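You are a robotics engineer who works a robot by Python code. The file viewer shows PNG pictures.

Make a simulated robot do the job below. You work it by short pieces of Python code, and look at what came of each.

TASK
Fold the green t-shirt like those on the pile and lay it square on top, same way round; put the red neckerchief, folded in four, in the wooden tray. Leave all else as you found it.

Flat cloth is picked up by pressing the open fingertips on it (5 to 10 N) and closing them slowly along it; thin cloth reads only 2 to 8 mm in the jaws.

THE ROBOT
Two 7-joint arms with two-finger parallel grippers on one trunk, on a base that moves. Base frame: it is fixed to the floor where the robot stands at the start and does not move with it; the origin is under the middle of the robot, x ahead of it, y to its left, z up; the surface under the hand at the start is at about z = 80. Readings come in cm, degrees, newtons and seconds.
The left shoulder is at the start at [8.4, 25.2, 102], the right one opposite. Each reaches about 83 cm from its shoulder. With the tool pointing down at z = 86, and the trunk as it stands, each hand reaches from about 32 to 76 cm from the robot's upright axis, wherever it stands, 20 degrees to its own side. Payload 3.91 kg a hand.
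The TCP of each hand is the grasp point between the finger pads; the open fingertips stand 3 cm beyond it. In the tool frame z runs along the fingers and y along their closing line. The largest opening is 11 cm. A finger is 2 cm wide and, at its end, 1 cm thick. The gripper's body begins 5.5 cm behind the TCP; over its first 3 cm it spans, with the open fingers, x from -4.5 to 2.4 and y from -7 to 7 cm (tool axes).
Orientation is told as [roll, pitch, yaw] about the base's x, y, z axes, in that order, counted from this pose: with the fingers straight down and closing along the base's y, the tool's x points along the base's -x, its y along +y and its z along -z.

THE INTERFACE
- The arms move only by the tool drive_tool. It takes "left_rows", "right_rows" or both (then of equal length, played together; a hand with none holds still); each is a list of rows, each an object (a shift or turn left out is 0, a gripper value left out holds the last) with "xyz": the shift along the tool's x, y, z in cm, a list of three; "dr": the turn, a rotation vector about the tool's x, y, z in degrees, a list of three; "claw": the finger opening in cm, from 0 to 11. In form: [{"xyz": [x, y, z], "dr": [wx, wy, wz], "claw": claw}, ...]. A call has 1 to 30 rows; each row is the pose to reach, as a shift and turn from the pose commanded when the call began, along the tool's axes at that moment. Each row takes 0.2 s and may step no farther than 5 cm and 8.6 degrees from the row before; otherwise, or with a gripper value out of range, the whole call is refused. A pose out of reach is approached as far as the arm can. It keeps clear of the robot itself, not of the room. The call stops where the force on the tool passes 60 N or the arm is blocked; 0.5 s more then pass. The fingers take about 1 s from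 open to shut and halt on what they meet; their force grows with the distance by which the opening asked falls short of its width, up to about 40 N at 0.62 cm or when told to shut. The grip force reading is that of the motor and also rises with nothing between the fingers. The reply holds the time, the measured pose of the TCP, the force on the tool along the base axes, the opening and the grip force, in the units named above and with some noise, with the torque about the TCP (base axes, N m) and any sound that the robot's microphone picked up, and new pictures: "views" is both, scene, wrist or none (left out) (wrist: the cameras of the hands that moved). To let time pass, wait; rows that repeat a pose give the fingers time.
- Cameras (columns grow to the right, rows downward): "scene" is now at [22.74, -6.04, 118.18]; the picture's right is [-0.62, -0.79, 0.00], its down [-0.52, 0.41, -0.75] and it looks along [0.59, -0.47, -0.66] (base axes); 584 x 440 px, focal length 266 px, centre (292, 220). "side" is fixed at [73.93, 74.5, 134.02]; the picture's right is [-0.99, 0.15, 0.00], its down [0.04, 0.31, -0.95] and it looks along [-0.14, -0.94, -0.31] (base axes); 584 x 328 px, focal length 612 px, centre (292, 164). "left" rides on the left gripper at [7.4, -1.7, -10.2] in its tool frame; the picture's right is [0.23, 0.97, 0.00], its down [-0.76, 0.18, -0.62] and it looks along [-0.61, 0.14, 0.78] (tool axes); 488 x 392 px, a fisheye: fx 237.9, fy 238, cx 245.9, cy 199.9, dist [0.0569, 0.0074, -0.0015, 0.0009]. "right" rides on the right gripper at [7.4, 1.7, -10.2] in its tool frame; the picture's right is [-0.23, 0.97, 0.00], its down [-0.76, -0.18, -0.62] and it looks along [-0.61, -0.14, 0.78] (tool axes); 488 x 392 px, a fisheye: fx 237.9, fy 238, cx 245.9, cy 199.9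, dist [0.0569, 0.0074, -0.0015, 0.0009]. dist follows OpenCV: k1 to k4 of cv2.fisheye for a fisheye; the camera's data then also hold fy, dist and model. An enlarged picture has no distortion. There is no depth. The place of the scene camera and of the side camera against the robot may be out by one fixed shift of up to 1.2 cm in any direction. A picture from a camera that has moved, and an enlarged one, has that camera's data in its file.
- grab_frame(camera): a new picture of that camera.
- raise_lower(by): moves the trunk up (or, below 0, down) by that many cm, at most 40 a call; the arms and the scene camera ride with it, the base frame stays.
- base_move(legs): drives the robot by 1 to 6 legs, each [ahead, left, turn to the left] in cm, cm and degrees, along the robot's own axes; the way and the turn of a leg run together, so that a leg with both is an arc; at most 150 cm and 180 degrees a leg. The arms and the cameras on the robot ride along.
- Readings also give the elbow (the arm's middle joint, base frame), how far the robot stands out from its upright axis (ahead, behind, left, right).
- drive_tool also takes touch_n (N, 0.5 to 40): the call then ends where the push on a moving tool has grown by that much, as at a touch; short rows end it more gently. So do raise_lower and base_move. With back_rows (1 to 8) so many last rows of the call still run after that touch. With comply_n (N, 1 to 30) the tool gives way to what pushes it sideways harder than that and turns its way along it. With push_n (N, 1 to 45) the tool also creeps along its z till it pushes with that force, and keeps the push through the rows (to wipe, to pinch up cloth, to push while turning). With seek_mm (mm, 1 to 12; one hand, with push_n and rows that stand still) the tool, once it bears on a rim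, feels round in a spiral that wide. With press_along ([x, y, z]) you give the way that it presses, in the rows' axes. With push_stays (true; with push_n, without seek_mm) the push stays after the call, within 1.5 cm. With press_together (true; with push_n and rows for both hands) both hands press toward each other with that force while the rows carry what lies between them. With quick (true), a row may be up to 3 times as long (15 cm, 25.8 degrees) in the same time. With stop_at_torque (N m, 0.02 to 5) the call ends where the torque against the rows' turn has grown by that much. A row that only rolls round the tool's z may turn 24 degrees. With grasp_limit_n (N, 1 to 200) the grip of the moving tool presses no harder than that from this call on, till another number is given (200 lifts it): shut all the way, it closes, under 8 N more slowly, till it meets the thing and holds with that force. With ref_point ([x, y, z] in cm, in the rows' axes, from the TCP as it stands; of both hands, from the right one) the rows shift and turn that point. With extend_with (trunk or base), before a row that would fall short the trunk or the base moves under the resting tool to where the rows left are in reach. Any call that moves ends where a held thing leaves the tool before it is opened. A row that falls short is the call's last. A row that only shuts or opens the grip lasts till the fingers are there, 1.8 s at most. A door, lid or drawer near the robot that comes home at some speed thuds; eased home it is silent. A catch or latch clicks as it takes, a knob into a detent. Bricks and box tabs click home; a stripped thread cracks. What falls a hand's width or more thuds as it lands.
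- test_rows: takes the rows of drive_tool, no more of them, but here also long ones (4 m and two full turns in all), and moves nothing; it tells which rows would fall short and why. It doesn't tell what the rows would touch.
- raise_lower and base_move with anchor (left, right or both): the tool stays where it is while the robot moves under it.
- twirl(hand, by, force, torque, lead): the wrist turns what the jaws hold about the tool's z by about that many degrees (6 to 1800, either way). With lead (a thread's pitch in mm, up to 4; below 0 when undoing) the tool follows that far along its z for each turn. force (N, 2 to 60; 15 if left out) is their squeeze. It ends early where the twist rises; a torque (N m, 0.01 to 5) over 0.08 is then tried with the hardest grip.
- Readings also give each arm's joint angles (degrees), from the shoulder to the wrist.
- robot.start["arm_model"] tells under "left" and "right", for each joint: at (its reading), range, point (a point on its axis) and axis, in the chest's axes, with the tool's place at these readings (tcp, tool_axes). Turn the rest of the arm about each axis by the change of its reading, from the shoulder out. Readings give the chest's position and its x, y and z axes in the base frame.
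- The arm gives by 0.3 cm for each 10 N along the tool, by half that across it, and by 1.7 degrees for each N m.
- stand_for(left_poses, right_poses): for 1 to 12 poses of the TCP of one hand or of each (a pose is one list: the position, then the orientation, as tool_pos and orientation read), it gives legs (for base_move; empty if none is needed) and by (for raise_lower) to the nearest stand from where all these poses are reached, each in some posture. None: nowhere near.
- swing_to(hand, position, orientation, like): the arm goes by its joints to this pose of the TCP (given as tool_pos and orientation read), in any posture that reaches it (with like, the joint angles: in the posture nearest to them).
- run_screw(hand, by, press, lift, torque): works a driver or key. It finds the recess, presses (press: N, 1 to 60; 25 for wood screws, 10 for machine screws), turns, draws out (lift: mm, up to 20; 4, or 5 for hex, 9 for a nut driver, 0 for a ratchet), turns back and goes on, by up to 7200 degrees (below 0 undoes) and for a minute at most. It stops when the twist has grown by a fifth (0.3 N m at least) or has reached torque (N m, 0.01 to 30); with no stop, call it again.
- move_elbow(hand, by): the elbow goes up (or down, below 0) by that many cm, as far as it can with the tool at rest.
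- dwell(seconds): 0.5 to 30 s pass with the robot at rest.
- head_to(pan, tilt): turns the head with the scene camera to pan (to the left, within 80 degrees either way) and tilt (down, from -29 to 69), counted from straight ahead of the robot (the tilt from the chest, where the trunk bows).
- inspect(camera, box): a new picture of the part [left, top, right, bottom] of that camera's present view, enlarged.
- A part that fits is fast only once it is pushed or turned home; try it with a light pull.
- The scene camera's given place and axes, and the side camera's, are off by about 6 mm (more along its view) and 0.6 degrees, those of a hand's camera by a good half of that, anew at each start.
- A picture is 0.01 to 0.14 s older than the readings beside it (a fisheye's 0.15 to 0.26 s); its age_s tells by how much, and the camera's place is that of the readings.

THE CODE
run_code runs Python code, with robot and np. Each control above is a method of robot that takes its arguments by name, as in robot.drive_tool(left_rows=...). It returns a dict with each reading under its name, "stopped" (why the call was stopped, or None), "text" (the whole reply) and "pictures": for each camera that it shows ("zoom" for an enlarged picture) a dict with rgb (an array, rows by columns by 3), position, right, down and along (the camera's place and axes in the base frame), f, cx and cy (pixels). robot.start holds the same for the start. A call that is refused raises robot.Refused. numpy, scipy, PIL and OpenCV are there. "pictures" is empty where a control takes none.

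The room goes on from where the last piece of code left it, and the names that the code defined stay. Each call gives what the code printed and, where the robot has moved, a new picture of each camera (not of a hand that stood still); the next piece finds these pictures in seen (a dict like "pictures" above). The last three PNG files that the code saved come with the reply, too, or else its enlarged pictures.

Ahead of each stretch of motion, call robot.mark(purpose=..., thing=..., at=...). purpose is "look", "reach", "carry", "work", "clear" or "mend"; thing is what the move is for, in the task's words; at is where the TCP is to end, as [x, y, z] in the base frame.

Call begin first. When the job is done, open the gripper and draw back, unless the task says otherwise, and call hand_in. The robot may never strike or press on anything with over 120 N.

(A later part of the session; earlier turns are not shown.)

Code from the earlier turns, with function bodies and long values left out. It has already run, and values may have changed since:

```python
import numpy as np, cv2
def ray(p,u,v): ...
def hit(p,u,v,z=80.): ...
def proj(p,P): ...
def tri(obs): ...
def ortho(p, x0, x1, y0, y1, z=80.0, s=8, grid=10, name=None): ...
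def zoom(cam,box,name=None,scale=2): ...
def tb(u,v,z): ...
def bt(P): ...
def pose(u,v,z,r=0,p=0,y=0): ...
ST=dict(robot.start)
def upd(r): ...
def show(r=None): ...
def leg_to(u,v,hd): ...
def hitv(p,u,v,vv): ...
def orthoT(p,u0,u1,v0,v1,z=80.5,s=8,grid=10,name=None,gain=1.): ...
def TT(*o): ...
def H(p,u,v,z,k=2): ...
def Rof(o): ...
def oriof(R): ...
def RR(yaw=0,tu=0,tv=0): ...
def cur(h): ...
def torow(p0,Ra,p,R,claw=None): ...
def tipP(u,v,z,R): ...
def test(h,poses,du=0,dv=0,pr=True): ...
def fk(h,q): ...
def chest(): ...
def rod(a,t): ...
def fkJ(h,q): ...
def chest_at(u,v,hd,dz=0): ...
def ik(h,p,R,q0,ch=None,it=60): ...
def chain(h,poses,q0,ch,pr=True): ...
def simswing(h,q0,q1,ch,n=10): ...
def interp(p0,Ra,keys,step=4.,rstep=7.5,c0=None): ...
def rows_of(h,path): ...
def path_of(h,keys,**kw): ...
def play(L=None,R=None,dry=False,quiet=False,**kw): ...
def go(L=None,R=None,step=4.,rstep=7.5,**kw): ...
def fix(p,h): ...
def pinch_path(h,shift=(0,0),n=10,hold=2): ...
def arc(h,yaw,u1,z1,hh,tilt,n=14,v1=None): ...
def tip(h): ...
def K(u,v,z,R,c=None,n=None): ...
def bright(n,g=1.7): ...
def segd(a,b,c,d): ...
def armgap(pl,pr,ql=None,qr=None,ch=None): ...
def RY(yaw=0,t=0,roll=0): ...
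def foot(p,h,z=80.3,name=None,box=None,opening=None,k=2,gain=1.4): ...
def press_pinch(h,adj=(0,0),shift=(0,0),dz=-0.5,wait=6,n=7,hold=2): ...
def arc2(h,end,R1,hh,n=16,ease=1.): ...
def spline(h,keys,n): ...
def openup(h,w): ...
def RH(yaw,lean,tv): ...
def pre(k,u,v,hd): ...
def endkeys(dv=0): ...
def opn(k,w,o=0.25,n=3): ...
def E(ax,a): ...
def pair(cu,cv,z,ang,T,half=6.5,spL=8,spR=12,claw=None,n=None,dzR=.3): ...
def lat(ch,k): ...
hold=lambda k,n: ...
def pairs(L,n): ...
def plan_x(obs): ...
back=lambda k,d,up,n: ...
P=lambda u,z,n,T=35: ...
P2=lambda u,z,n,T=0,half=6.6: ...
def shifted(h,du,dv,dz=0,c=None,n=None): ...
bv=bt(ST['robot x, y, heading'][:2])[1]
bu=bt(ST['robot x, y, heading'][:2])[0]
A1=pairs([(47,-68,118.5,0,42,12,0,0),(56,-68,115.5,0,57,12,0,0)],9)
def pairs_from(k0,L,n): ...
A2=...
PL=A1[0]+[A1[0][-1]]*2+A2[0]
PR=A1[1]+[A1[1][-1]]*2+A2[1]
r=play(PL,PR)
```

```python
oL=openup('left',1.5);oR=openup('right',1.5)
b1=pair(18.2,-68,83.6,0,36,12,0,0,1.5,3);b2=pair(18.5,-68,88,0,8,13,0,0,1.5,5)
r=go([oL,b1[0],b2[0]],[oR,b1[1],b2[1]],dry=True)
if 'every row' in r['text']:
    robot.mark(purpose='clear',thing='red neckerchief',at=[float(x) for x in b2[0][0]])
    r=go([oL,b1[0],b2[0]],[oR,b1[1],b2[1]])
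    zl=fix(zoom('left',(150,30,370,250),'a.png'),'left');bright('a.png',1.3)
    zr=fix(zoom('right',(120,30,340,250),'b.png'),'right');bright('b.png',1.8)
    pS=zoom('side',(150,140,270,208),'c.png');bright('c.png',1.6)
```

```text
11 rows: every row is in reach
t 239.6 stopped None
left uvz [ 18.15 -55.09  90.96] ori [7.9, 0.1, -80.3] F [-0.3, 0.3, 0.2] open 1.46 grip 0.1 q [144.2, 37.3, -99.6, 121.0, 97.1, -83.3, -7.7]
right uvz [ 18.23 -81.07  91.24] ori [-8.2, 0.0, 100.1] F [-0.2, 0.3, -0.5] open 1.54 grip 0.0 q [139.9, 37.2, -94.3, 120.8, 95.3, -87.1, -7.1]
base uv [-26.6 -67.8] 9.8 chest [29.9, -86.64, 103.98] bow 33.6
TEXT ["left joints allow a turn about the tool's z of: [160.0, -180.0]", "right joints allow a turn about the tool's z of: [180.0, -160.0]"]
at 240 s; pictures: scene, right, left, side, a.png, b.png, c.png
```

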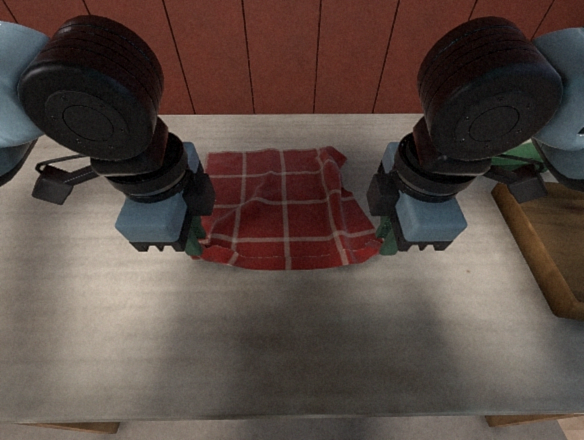

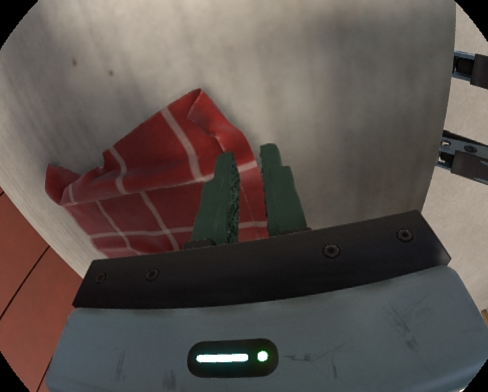

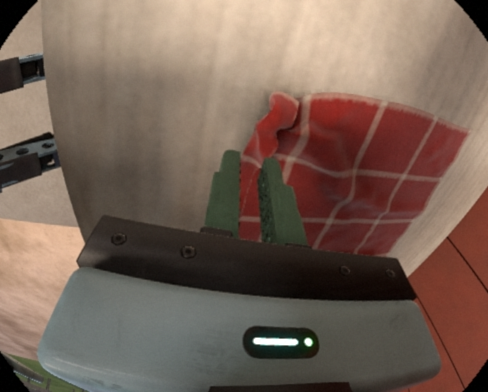

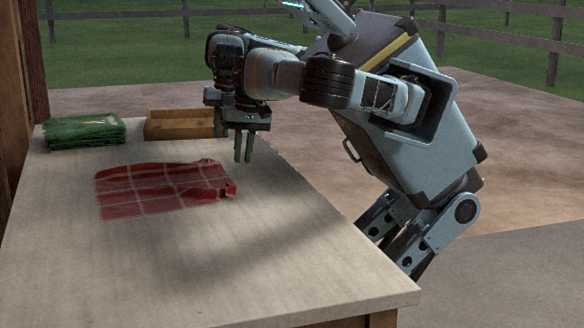

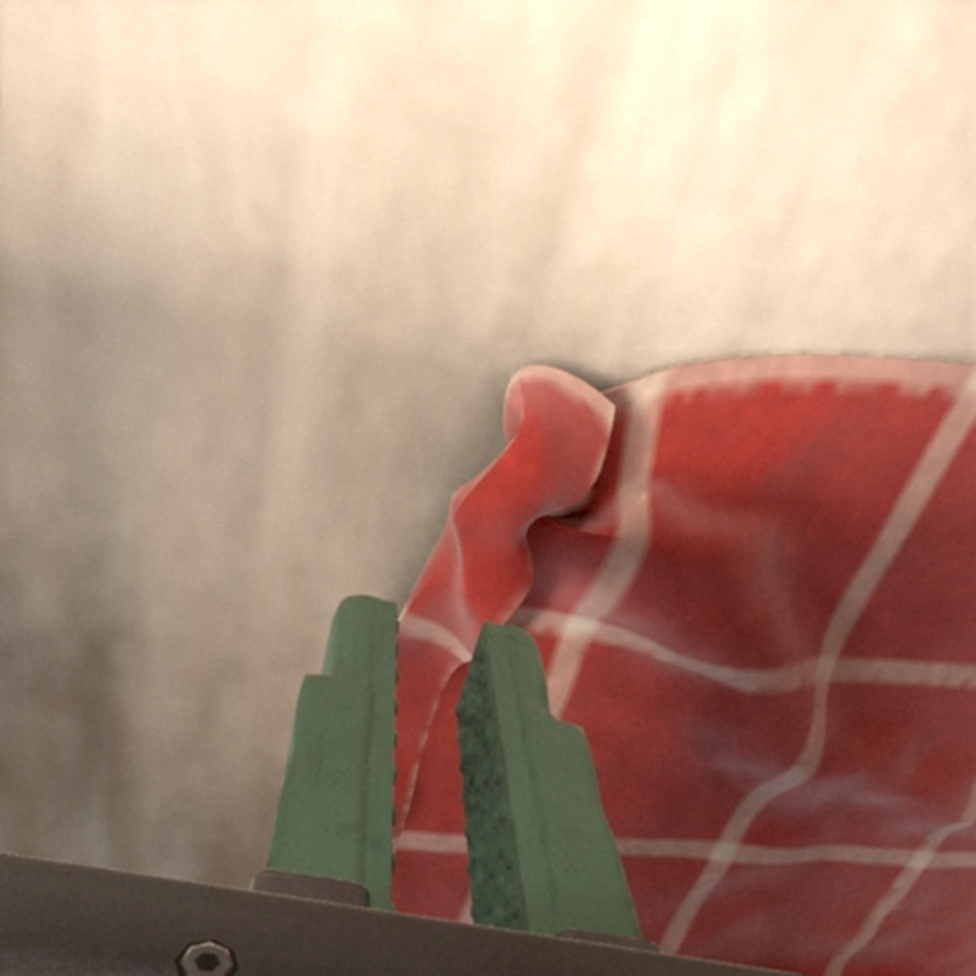

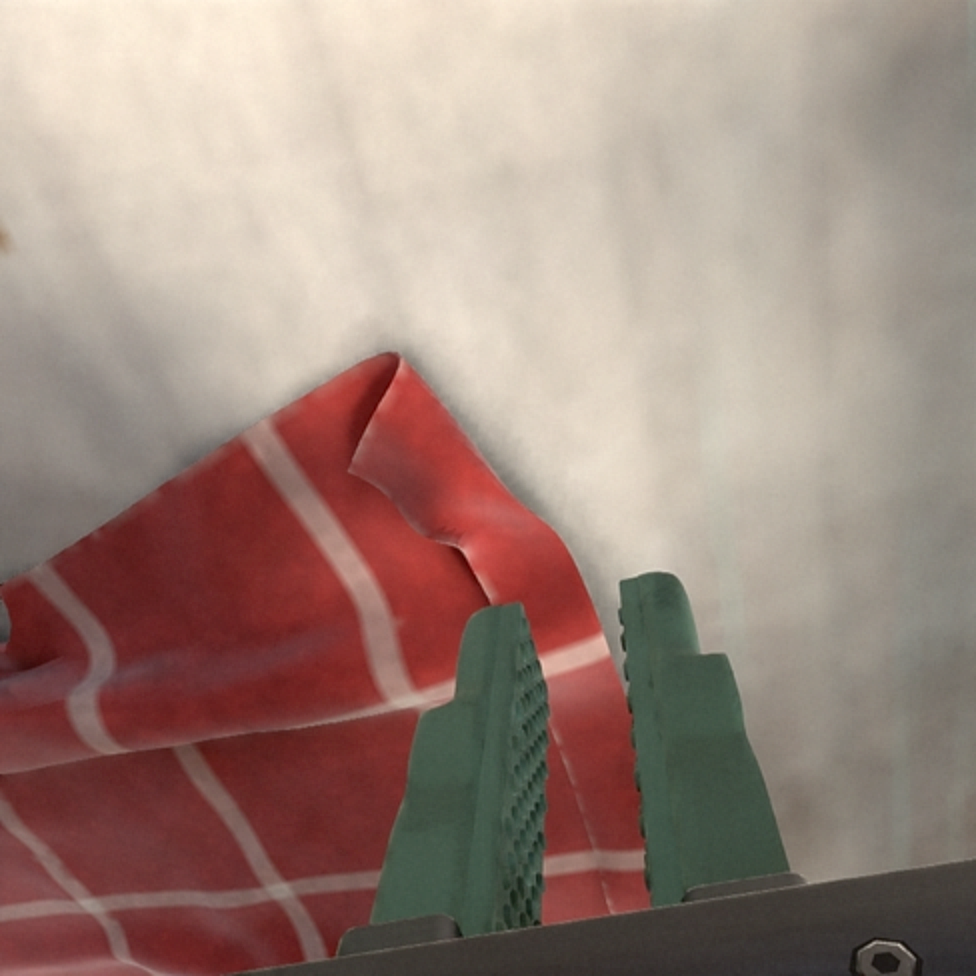

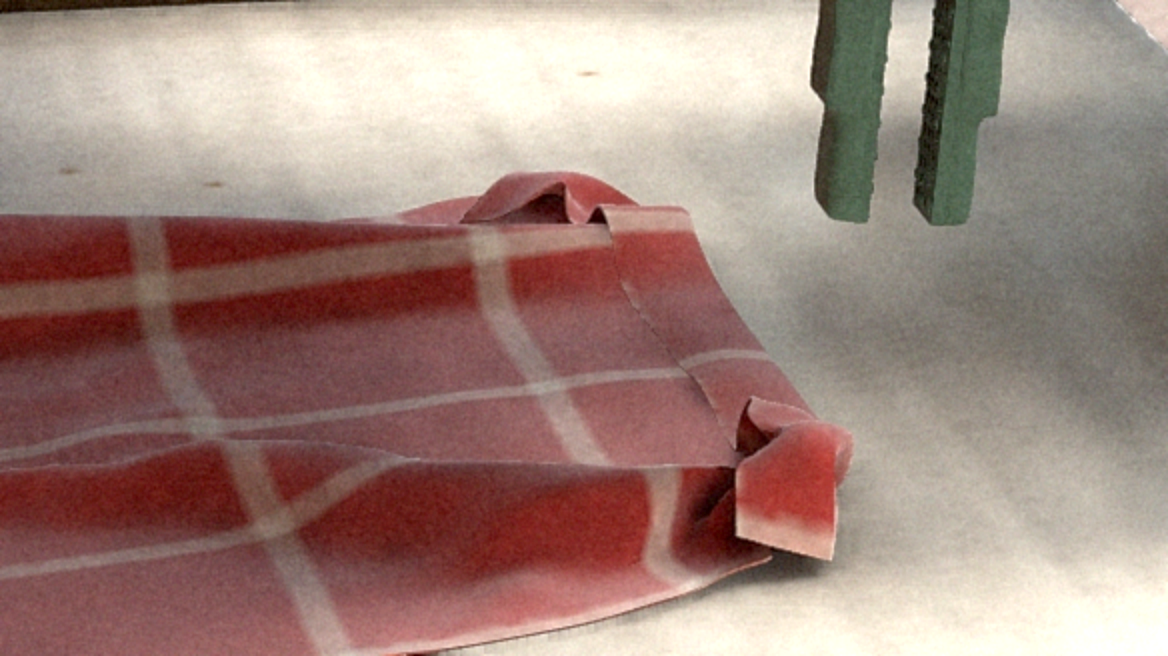

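```python
zS=zoom('scene',(170,125,410,290))
orthoT(zS,12,58,-90,-46,z=80.4,s=20,grid=2,name='a.png',gain=1.7)
print('A true',TT((zl,615,405),(pS,738,540)),'A rim',TT((zl,525,368),(pS,835,558)))
print('A kink',TT((zl,465,658),(pS,750,398)))
print('D true',TT((zr,350,470),(pS,465,220)),'D kink',TT((zr,458,545),(pS,562,185)),'s3 hem',TT((zr,603,640),(pS,690,215)))
orthoT(zl,12,34,-70,-46,z=80.6,s=36,grid=2,name='b.png',gain=1.2)
orthoT(zr,12,34,-92,-68,z=80.6,s=36,grid=2,name='c.png',gain=1.7)
```

```text
A true (array([ 23. , -51.7,  81.7]), [0.05, 0.05]) A rim (array([ 20.7, -51.4,  81.1]), [0.19, 0.19])
A kink (array([ 21.1, -58. ,  83. ]), [0.14, 0.14])
D true (array([ 24.9, -82.6,  80.9]), [0.47, 0.47]) D kink (array([ 22.3, -80.7,  82.2]), [0.43, 0.43]) s3 hem (array([ 19.3, -77.3,  81.9]), [0.48, 0.48])
at 240 s; pictures: a.png, b.png, c.png
```

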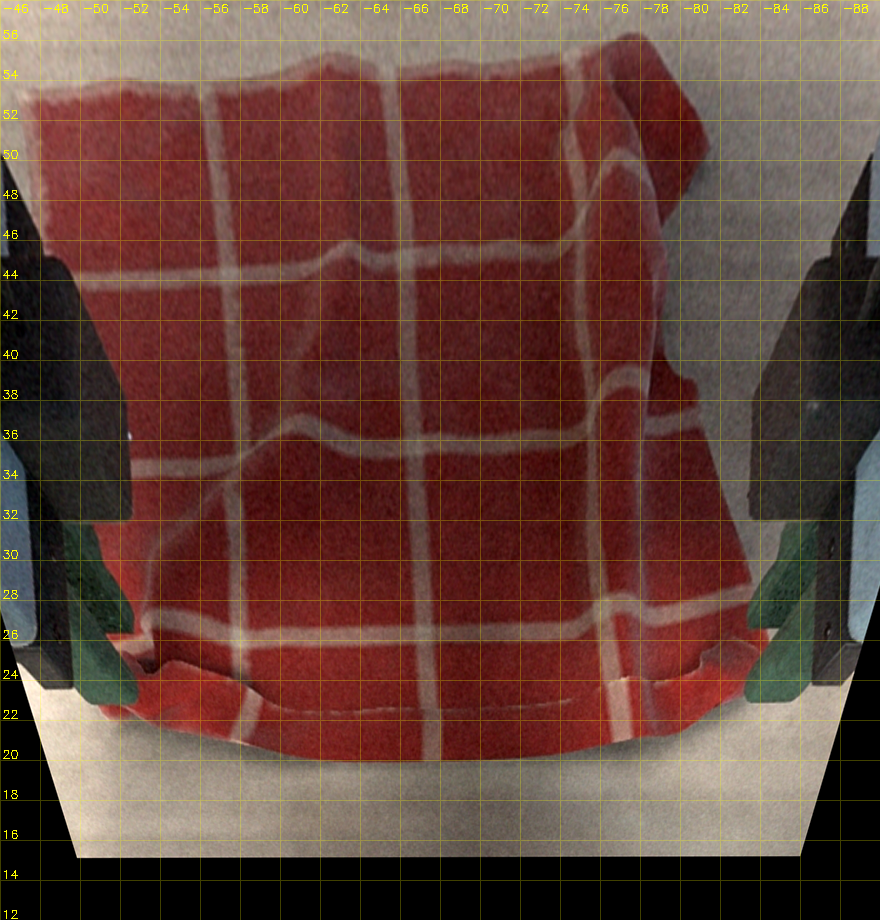

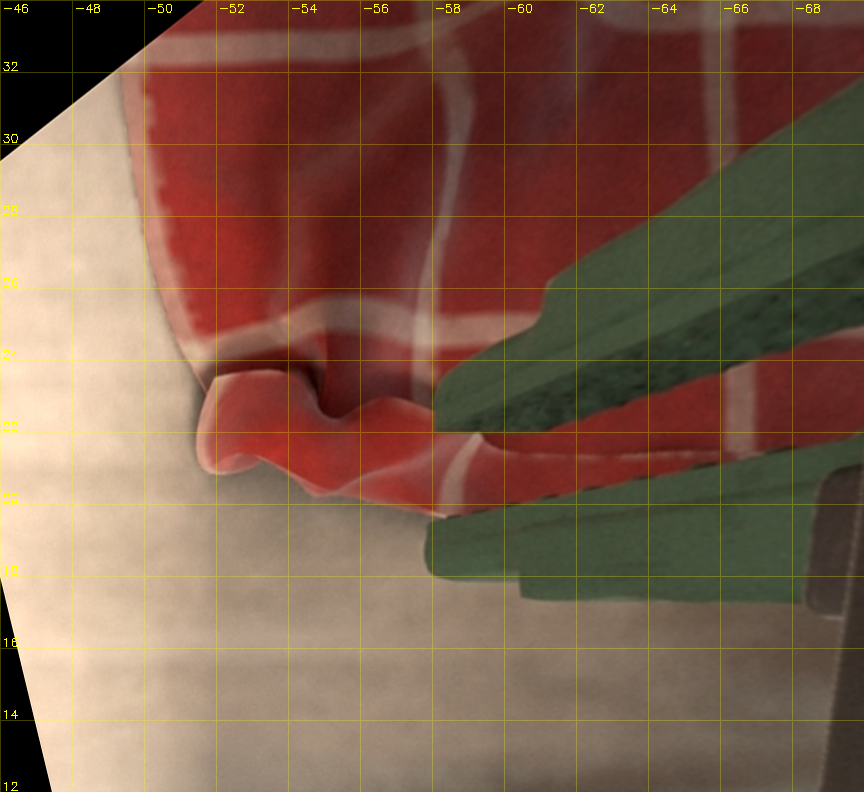

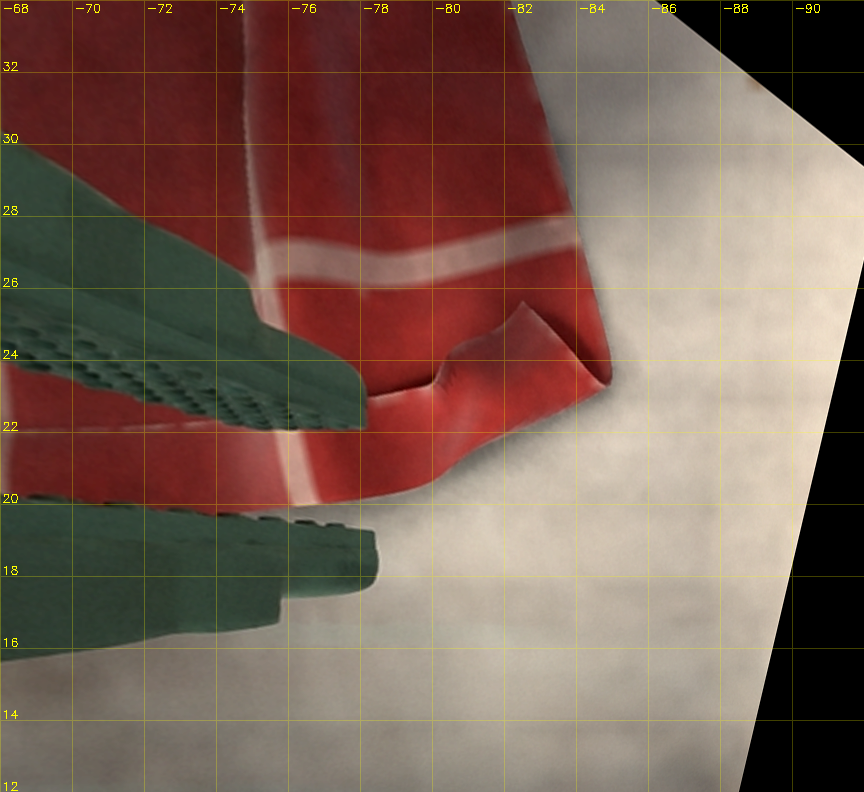

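```python
def two(p1,p2,z,n=None,yaw_off=0,tu=0):
    "key with the finger centres at p1 (left, +v) and p2 (right)"
    p1,p2=np.array(p1,float),np.array(p2,float);d=p1-p2;yaw=np.degrees(np.arctan2(-d[0],d[1]));c=(p1+p2)/2
    return K(c[0],c[1],z,RR(yaw+yaw_off,tu),float(np.clip(np.linalg.norm(d)-1,0,11)),n)
pinL=K(36.5,-71,80.5,RR(-90,0,-18),0.0)
sR0=two((24.2,-73.6),(26.8,-81.6),81.0)
sR1=two((13.8,-75),(15.8,-86.6),80.6)
print(sR0[2],sR1[2])
armgap(pinL,sR0);armgap(pinL,sR1)
PL=spline('left',[K(31,-64.5,87,RR(-90,3,-12),.5),K(36.3,-70.6,83,RR(-90,0,-18),0),pinL],13)
PR=spline('right',[K(23.5,-79,87.3,RR(35,2),5.5),two((24.2,-73.6),(26.8,-81.6),84.5)],13)
r=play(PL,PR,dry=True)
r=go(None,[sR0,sR1],dry=True)
```

```text
7.411896337925237 10.771151175649724
err 0.0 0.0 [122.   7. -89.  58. 100. -76. -41.] [131.  26. -99.  97.  95. -84.  53.] fore-fore 17.4 foreL-handR 17.4 handL-foreR 17.2 hand-hand 13.3
err 0.0 0.0 [122.   7. -89.  58. 100. -76. -41.] [131.  37. -98. 124.  93. -83.  76.] fore-fore 27.1 foreL-handR 27.1 handL-foreR 27.1 hand-hand 24.2
13 rows: every row is in reach
13 rows: every row is in reach
at 240 s; pictures: scene, side
```

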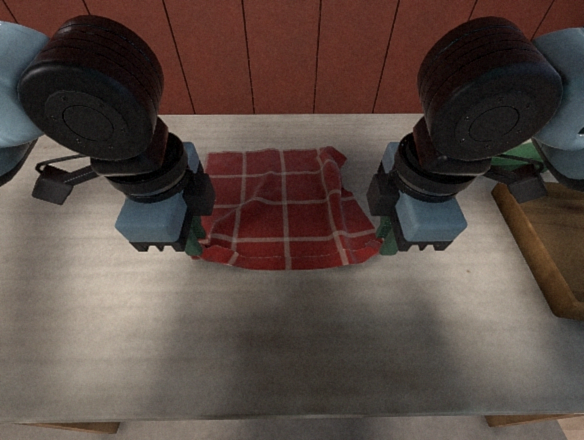

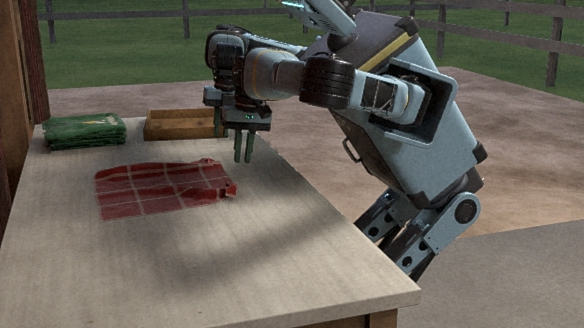

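```python
Rp=RR(-115,0,-18)
pinL=K(39,-70.5,80.8,Rp,0.0)
PL=spline('left',[K(33,-63.5,87,RR(-105,3,-12),.5),K(38.8,-70,83,Rp,0),pinL],14)
PR=spline('right',[K(23.5,-79,87.3,RR(35,2),5.5),two((24.2,-73.6),(26.8,-81.6),83.5)],14)
r=play(PL,PR,dry=True)
if 'every row' in r['text']:
    robot.mark(purpose='reach',thing='red neckerchief',at=[float(x) for x in pinL[0]])
    r=play(PL,PR)
    r=go([hold(pinL,4)],None,push_n=8,push_stays=True)
    zr=fix(zoom('right',(110,60,380,260)),'right');foot(zr,'right',80.4,'a.png',gain=1.8)
```

```text
14 rows: every row is in reach
t 243.6 stopped None
left uvz [ 39.05 -69.43  83.73] ori [7.7, -16.0, -106.1] F [0.1, 0.5, 0.5] open 0.0 grip 31.0 q [124.3, 2.6, -92.7, 46.7, 104.9, -75.9, -72.6]
right uvz [ 25.38 -77.64  86.64] ori [0.1, -0.1, 27.6] F [-0.1, -0.1, -0.4] open 7.45 grip 0.0 q [135.1, 26.2, -99.5, 97.6, 99.1, -84.0, 52.4]
base uv [-26.6 -67.8] 9.8 chest [29.91, -86.64, 103.95] bow 33.6
TEXT ["left joints allow a turn about the tool's z of: [100.0, -250.0]", "right joints allow a turn about the tool's z of: [120.0, -220.0]"]
t 244.6 stopped None
left uvz [ 39.03 -69.71  83.21] ori [8.0, -16.4, -106.5] F [0.5, 1.6, 8.3] open 0.0 grip 30.7 q [123.5, 2.2, -92.3, 46.0, 104.6, -75.4, -73.4]
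right uvz [ 25.36 -77.6   86.64] ori [0.1, -0.1, 27.6] F [0.2, 0.0, -0.4] open 7.45 grip 0.0 q [135.1, 26.1, -99.5, 97.5, 99.1, -84.0, 52.3]
base uv [-26.6 -67.8] 9.8 chest [29.86, -86.63, 103.96] bow 33.6
TEXT ["left joints allow a turn about the tool's z of: [100.0, -250.0]"]
at 245 s; pictures: scene, right, left, side, a.png
```

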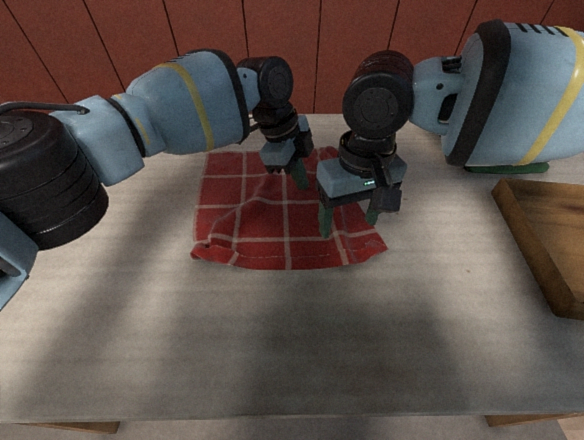

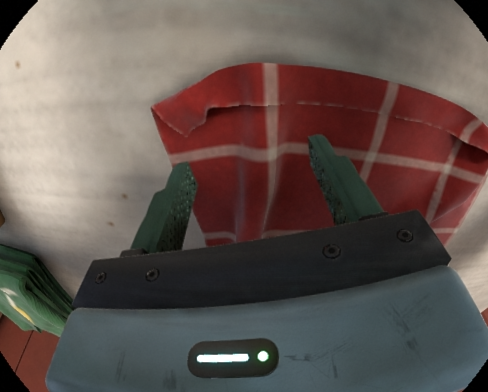

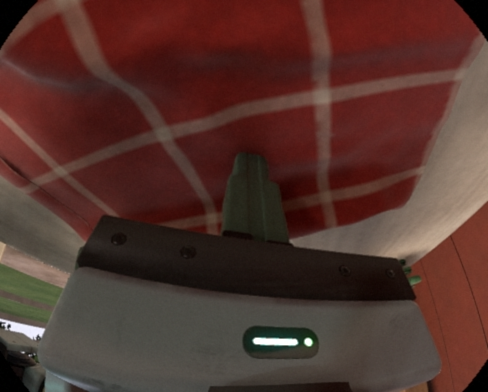

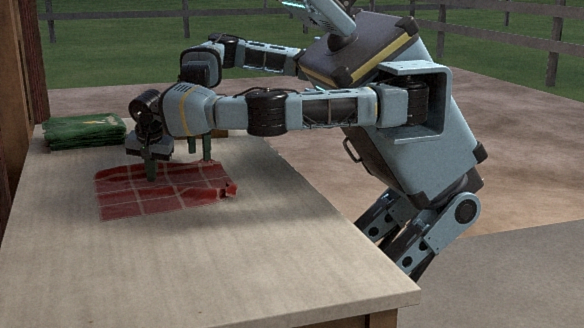

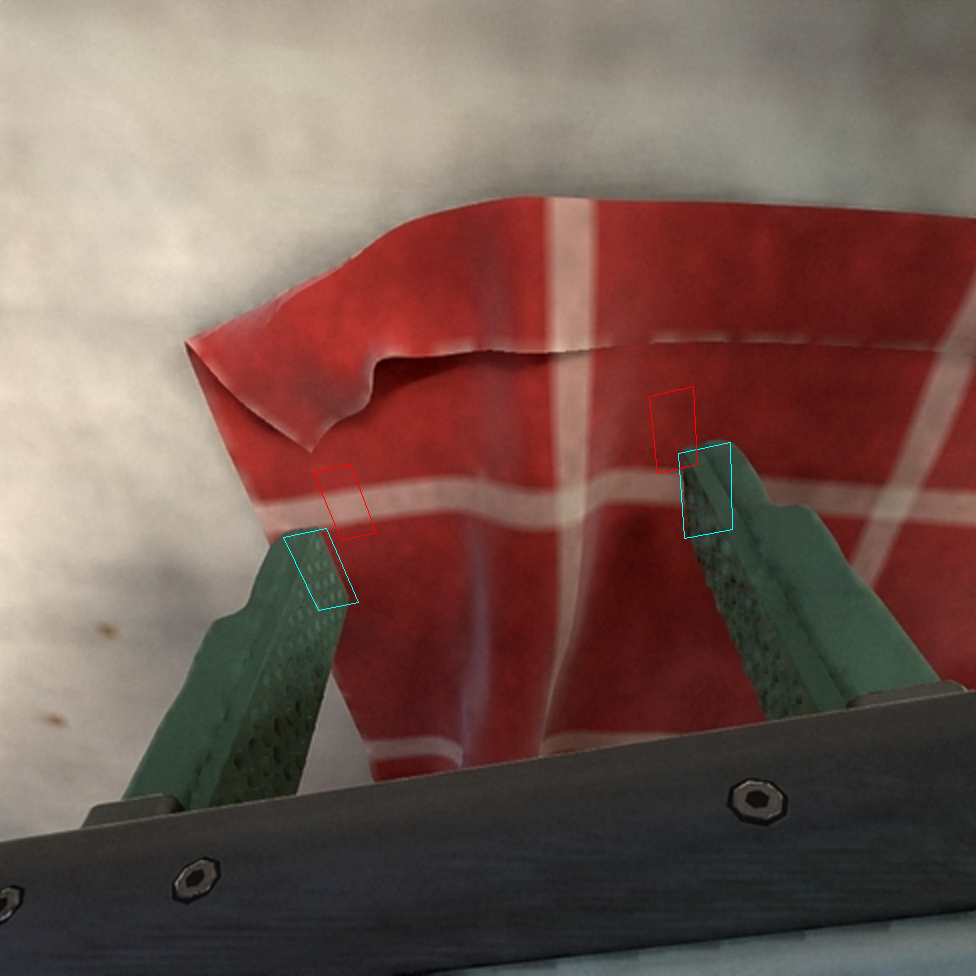

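```python
robot.mark(purpose='work',thing='red neckerchief',at=[float(x) for x in sR1[0]])
r=go(None,[two((24.2,-73.6),(26.8,-81.6),80.65,2)],quiet=True)
k0=two((24.2,-73.6),(26.8,-81.6),80.6,2);k1=two((13.8,-75),(15.8,-86.6),80.6,12)
r=go(None,[k0,k1],push_n=3)
zr=fix(zoom('right',(70,60,420,260),'a.png'),'right');bright('a.png',1.8)
zS=zoom('scene',(170,125,410,305),'b.png');bright('b.png',1.7)
```

```text
TEXT ["right joints allow a turn about the tool's z of: [120.0, -220.0]"]
t 249.4 stopped None
left uvz [ 38.95 -69.84  83.2 ] ori [7.9, -16.5, -106.6] F [-1.3, 0.7, 7.8] open 0.0 grip 31.1 q [123.6, 2.2, -92.3, 46.1, 104.7, -75.5, -73.3]
right uvz [ 14.84 -80.82  83.37] ori [-0.1, 0.2, 19.3] F [1.5, 0.6, 1.7] open 10.53 grip 0.4 q [134.2, 36.4, -101.9, 123.2, 93.8, -80.8, 76.1]
base uv [-26.6 -67.8] 9.8 chest [29.83, -86.65, 103.9] bow 33.6
TEXT ["right joints allow a turn about the tool's z of: [110.0, -240.0]"]
at 249 s; pictures: scene, right, side, a.png, b.png
```

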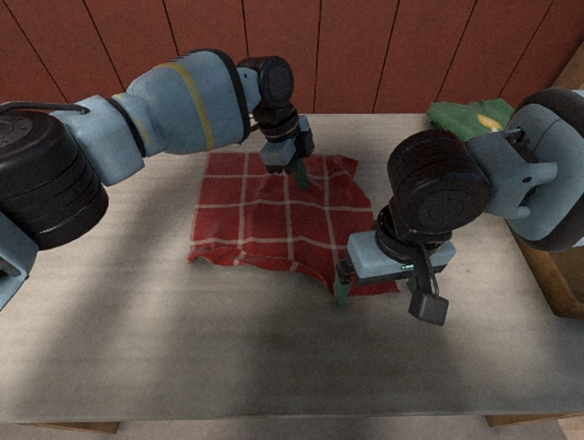

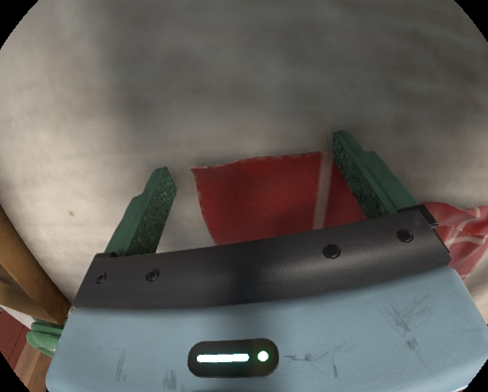

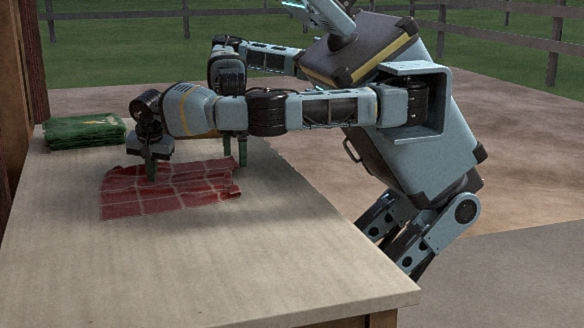

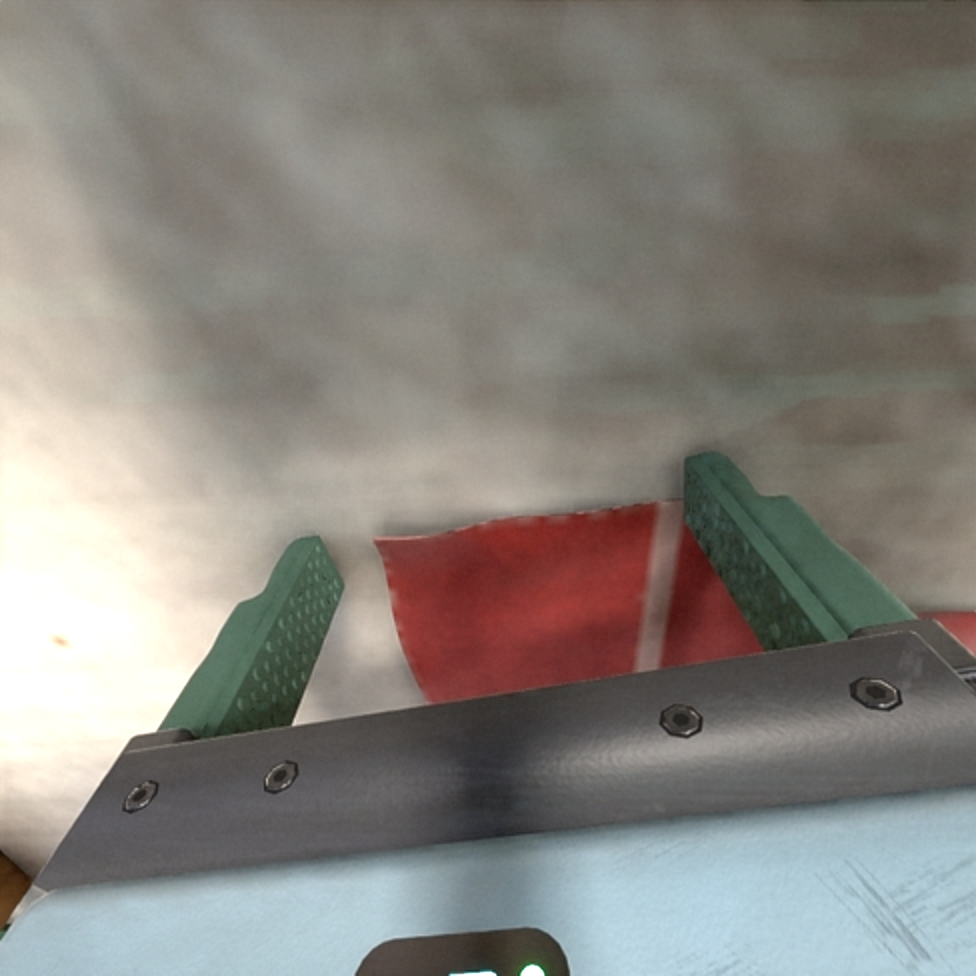

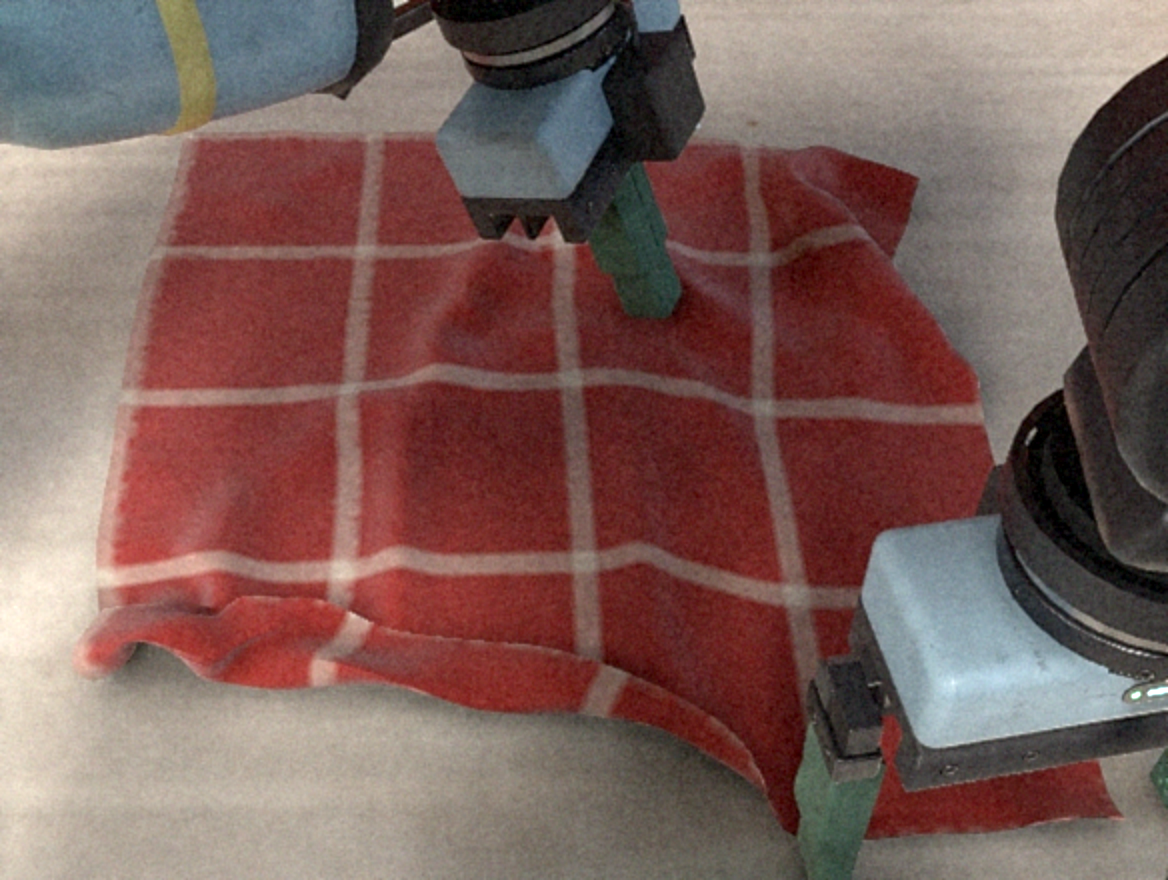

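```python
orthoT(zS,10,58,-90,-44,z=80.4,s=20,grid=2,name='a.png',gain=1.7)
pS=zoom('side',(150,150,270,218),'c.png');bright('c.png',1.6)
from scipy.spatial import cKDTree
def body(k,h,o=None):
    p,R=k[0],k[1];o=(k[2] if len(k)>2 and k[2] is not None else 3) if o is None else o
    def box(x0,x1,y0,y1,z0,z1,s=1.):
        g=np.stack(np.meshgrid(*[np.linspace(a,b,max(2,int((b-a)/s)+1)) for a,b in((x0,x1),(y0,y1),(z0,z1))]),-1).reshape(-1,3);return g
    cy=-1.7 if h=='left' else 1.7
    G=np.vstack([box(-4.5,2.4,-7,7,-8.5,-5.5),box(-4.5,3,-5.5,5.5,-13,-8.5),box(-6.5,-4,-2,2,-16,-8.5),box(-4.5,4.5,-4.5,4.5,-27,-13,1.5),box(5.5,10,cy-2,cy+2,-13,-8.5),box(-1,1,o/2,o/2+1.6,-5.5,3),box(-1,1,-o/2-1.6,-o/2,-5.5,3)])
    return G@R.T+p
def gap(PL,PR):
    n=max(len(PL),len(PR));PL=PL+[PL[-1]]*(n-len(PL));PR=PR+[PR[-1]]*(n-len(PR))
    return [round(float(cKDTree(body(a,'left')).query(body(b,'right'))[0].min()),1) for a,b in zip(PL,PR)]
print(gap([pinL],[sR0]))
```

```text
[3.2]
at 249 s; pictures: a.png, c.png
```

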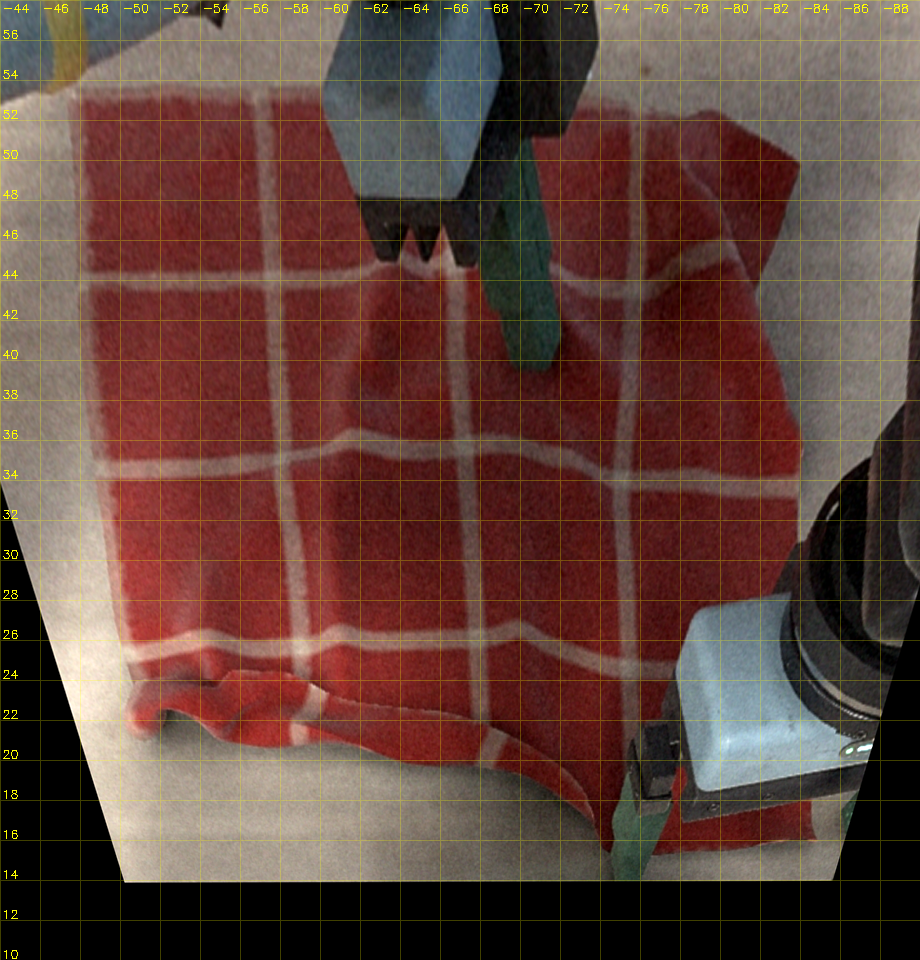

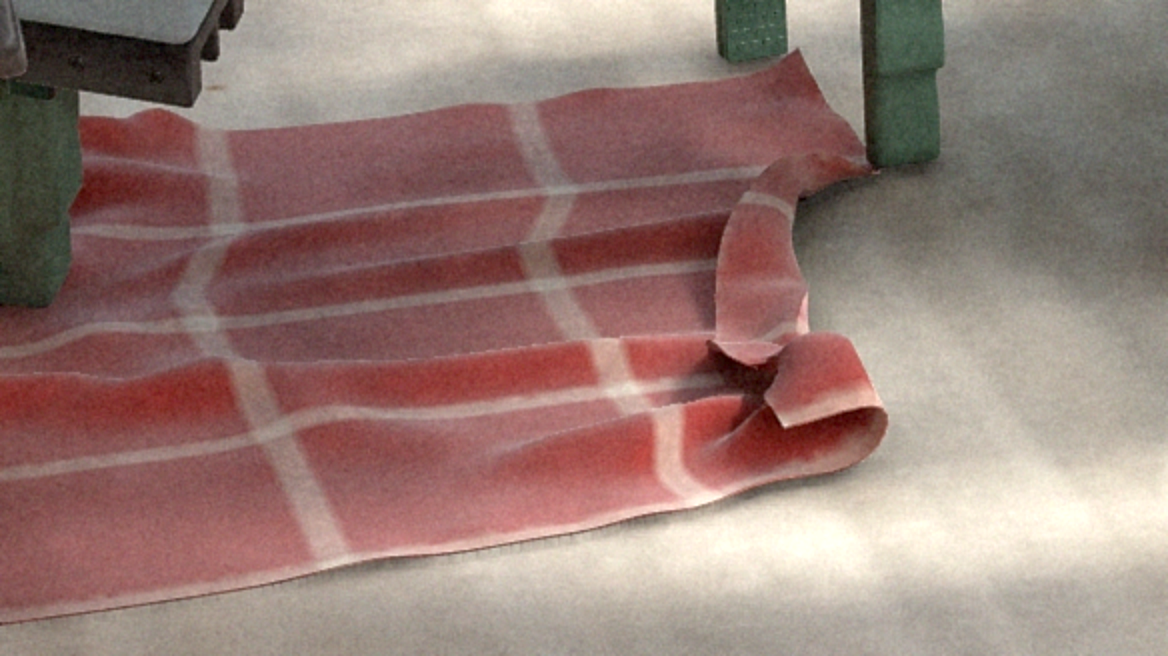

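```python
Rq=RR(115,0,18)
pinR=K(39.3,-63,81.1,Rq,0.0)
sL0=two((26.2,-52.4),(24.6,-63.8),80.3);sL1=two((13,-50.5),(12.6,-62.3),80.3)
PL=spline('left',[K(38.3,-68.6,84.5,RR(-108,0,-16),0.5),K(31,-60,88,RR(-50,0,-6),6),two((26.2,-52.4),(24.6,-63.8),84.5)],18)
PR=spline('right',[K(15.5,-81,85,RR(14),10),K(30,-78,88,RR(65,0,6),4.5),K(38.5,-66,85.5,RR(108,0,16),0),pinR],20)
print(gap(PL,PR),gap([sL0],[pinR]))
r=play(PL,PR,dry=True)
```

```text
[13.2, 12.9, 12.1, 11.1, 10.0, 8.9, 8.0, 7.3, 6.5, 5.9, 5.5, 4.8, 4.0, 3.2, 2.5, 1.8, 1.6, 1.7, 1.9, 2.3] [2.1]
20 rows: every row is in reach
at 249 s; pictures: scene, side
```

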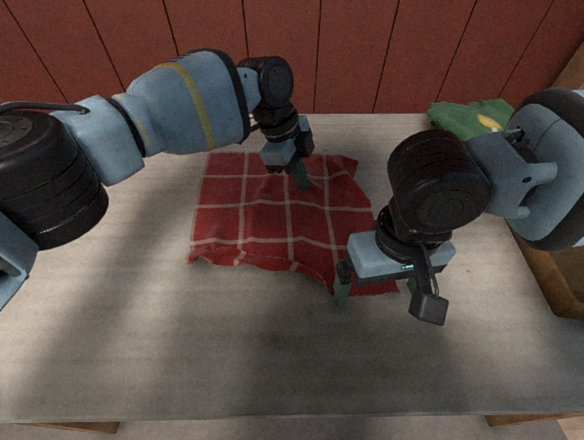

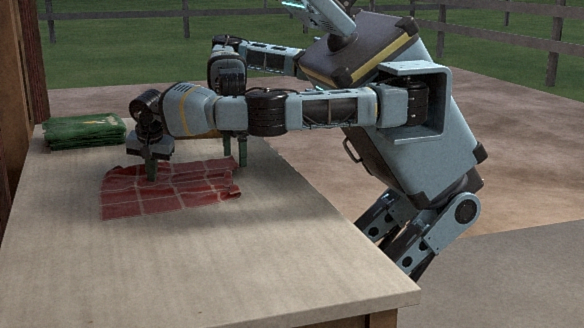

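```python
Rq=RR(135,0,18)
pinR=K(40.5,-63.5,81.1,Rq,0.0)
PR=spline('right',[K(15.5,-81,85,RR(14),10),K(31,-79,88,RR(75,0,6),4.5),K(40,-67,85.5,RR(127,0,16),0),pinR],23)
print(gap(PL,PR),gap([sL0],[pinR]))
r=play(PL,PR,dry=True)
if 'every row' in r['text'] and min(gap(PL,PR))>2.9:
    robot.mark(purpose='reach',thing='red neckerchief',at=[float(x) for x in pinR[0]])
    r=play(PL,PR)
    r=go(None,[hold(pinR,4)],push_n=8,push_stays=True)
    zl=fix(zoom('left',(100,50,400,270)),'left');foot(zl,'left',80.2,'a.png',gain=1.4)
```

```text
[13.2, 12.9, 12.2, 11.3, 10.4, 9.5, 8.8, 8.2, 7.8, 7.5, 7.3, 7.1, 6.9, 6.7, 6.6, 6.6, 6.5, 6.3, 5.9, 5.5, 5.2, 4.8, 4.8] [4.1]
23 rows: every row is in reach
t 254.7 stopped None
left uvz [ 25.45 -58.17  87.05] ori [0.2, -0.2, 1.6] F [-0.2, -0.1, 0.2] open 10.5 grip 0.1 q [141.2, 25.9, -107.1, 97.9, 103.9, -78.9, 60.2]
right uvz [ 40.44 -64.36  83.71] ori [-12.8, -12.4, 146.5] F [0.2, -0.1, -0.6] open 0.0 grip 30.8 q [121.5, -7.5, -84.0, 29.3, 97.5, -80.3, -99.8]
base uv [-26.6 -67.8] 9.8 chest [29.88, -86.65, 104.05] bow 33.6
TEXT ["left joints allow a turn about the tool's z of: [230.0, -130.0]", "right joints allow a turn about the tool's z of: [270.0, -70.0]"]
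t 255.6 stopped None
left uvz [ 25.37 -58.14  87.08] ori [0.2, -0.2, 1.6] F [-0.3, 0.0, 0.0] open 10.5 grip 0.0 q [141.2, 25.9, -107.1, 98.0, 103.9, -78.9, 60.3]
right uvz [ 40.46 -64.15  83.48] ori [-12.9, -12.3, 145.9] F [0.4, -1.2, 7.2] open 0.0 grip 30.7 q [121.2, -8.0, -84.0, 28.7, 97.2, -79.9, -99.4]
base uv [-26.6 -67.8] 9.8 chest [29.83, -86.67, 104.06] bow 33.5
TEXT ["right joints allow a turn about the tool's z of: [270.0, -70.0]"]
at 256 s; pictures: scene, right, left, side, a.png
```

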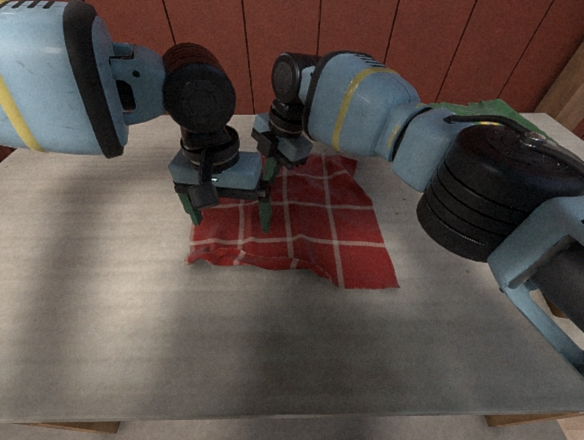

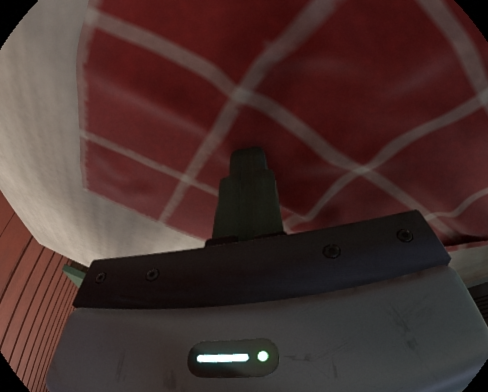

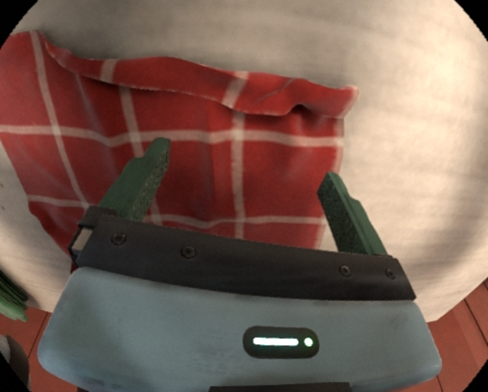

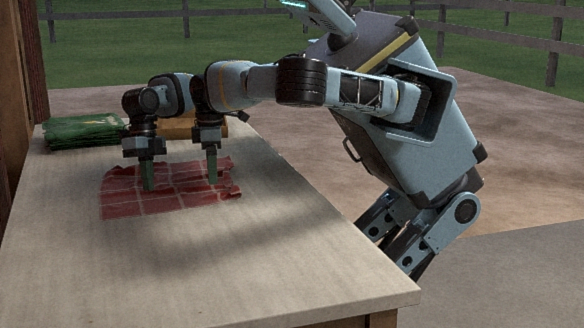

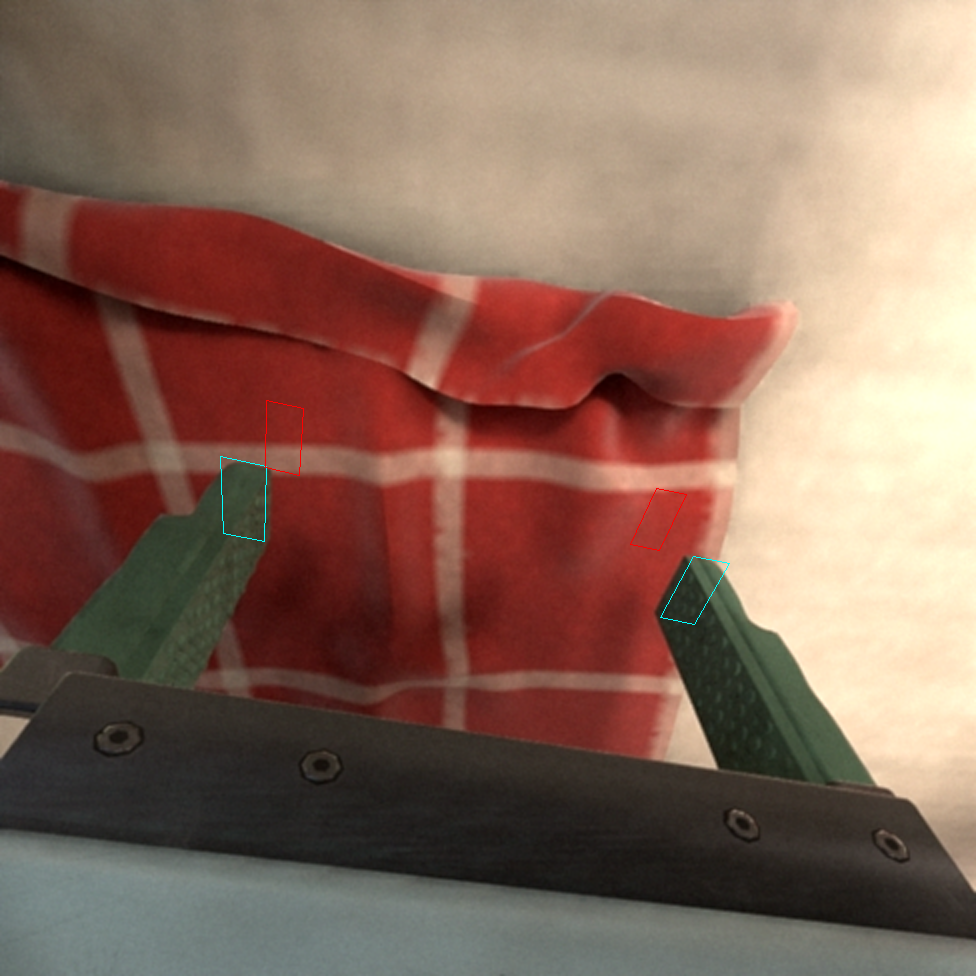

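```python
k0=two((25.2,-52.6),(24.0,-64.2),80.25,2);k1=two((12.3,-51.2),(12.3,-63),80.25,13)
robot.mark(purpose='work',thing='red neckerchief',at=[float(x) for x in k1[0]])
r=go([two((25.2,-52.6),(24.0,-64.2),80.3,3)],None,quiet=True)
r=go([k0,k1],None,push_n=2.5)
zS=zoom('scene',(150,125,420,328),'b.png');bright('b.png',1.7)
pS=zoom('side',(90,140,270,241),'c.png');bright('c.png',1.6)
```

```text
TEXT ["left joints allow a turn about the tool's z of: [230.0, -110.0]"]
t 260.2 stopped None
left uvz [ 12.33 -57.13  83.03] ori [0.1, -0.2, 9.5] F [0.8, -0.3, 1.9] open 10.78 grip 0.1 q [140.7, 32.6, -109.3, 127.0, 95.2, -73.8, 91.1]
right uvz [ 40.44 -64.12  83.47] ori [-13.0, -12.8, 146.0] F [-0.7, -1.0, 8.8] open 0.0 grip 31.1 q [121.1, -8.2, -83.4, 28.1, 97.3, -80.1, -99.8]
base uv [-26.6 -67.8] 9.8 chest [29.79, -86.66, 104.02] bow 33.5
TEXT ["left joints allow a turn about the tool's z of: [260.0, -80.0]"]
at 260 s; pictures: scene, left, side, b.png, c.png
```

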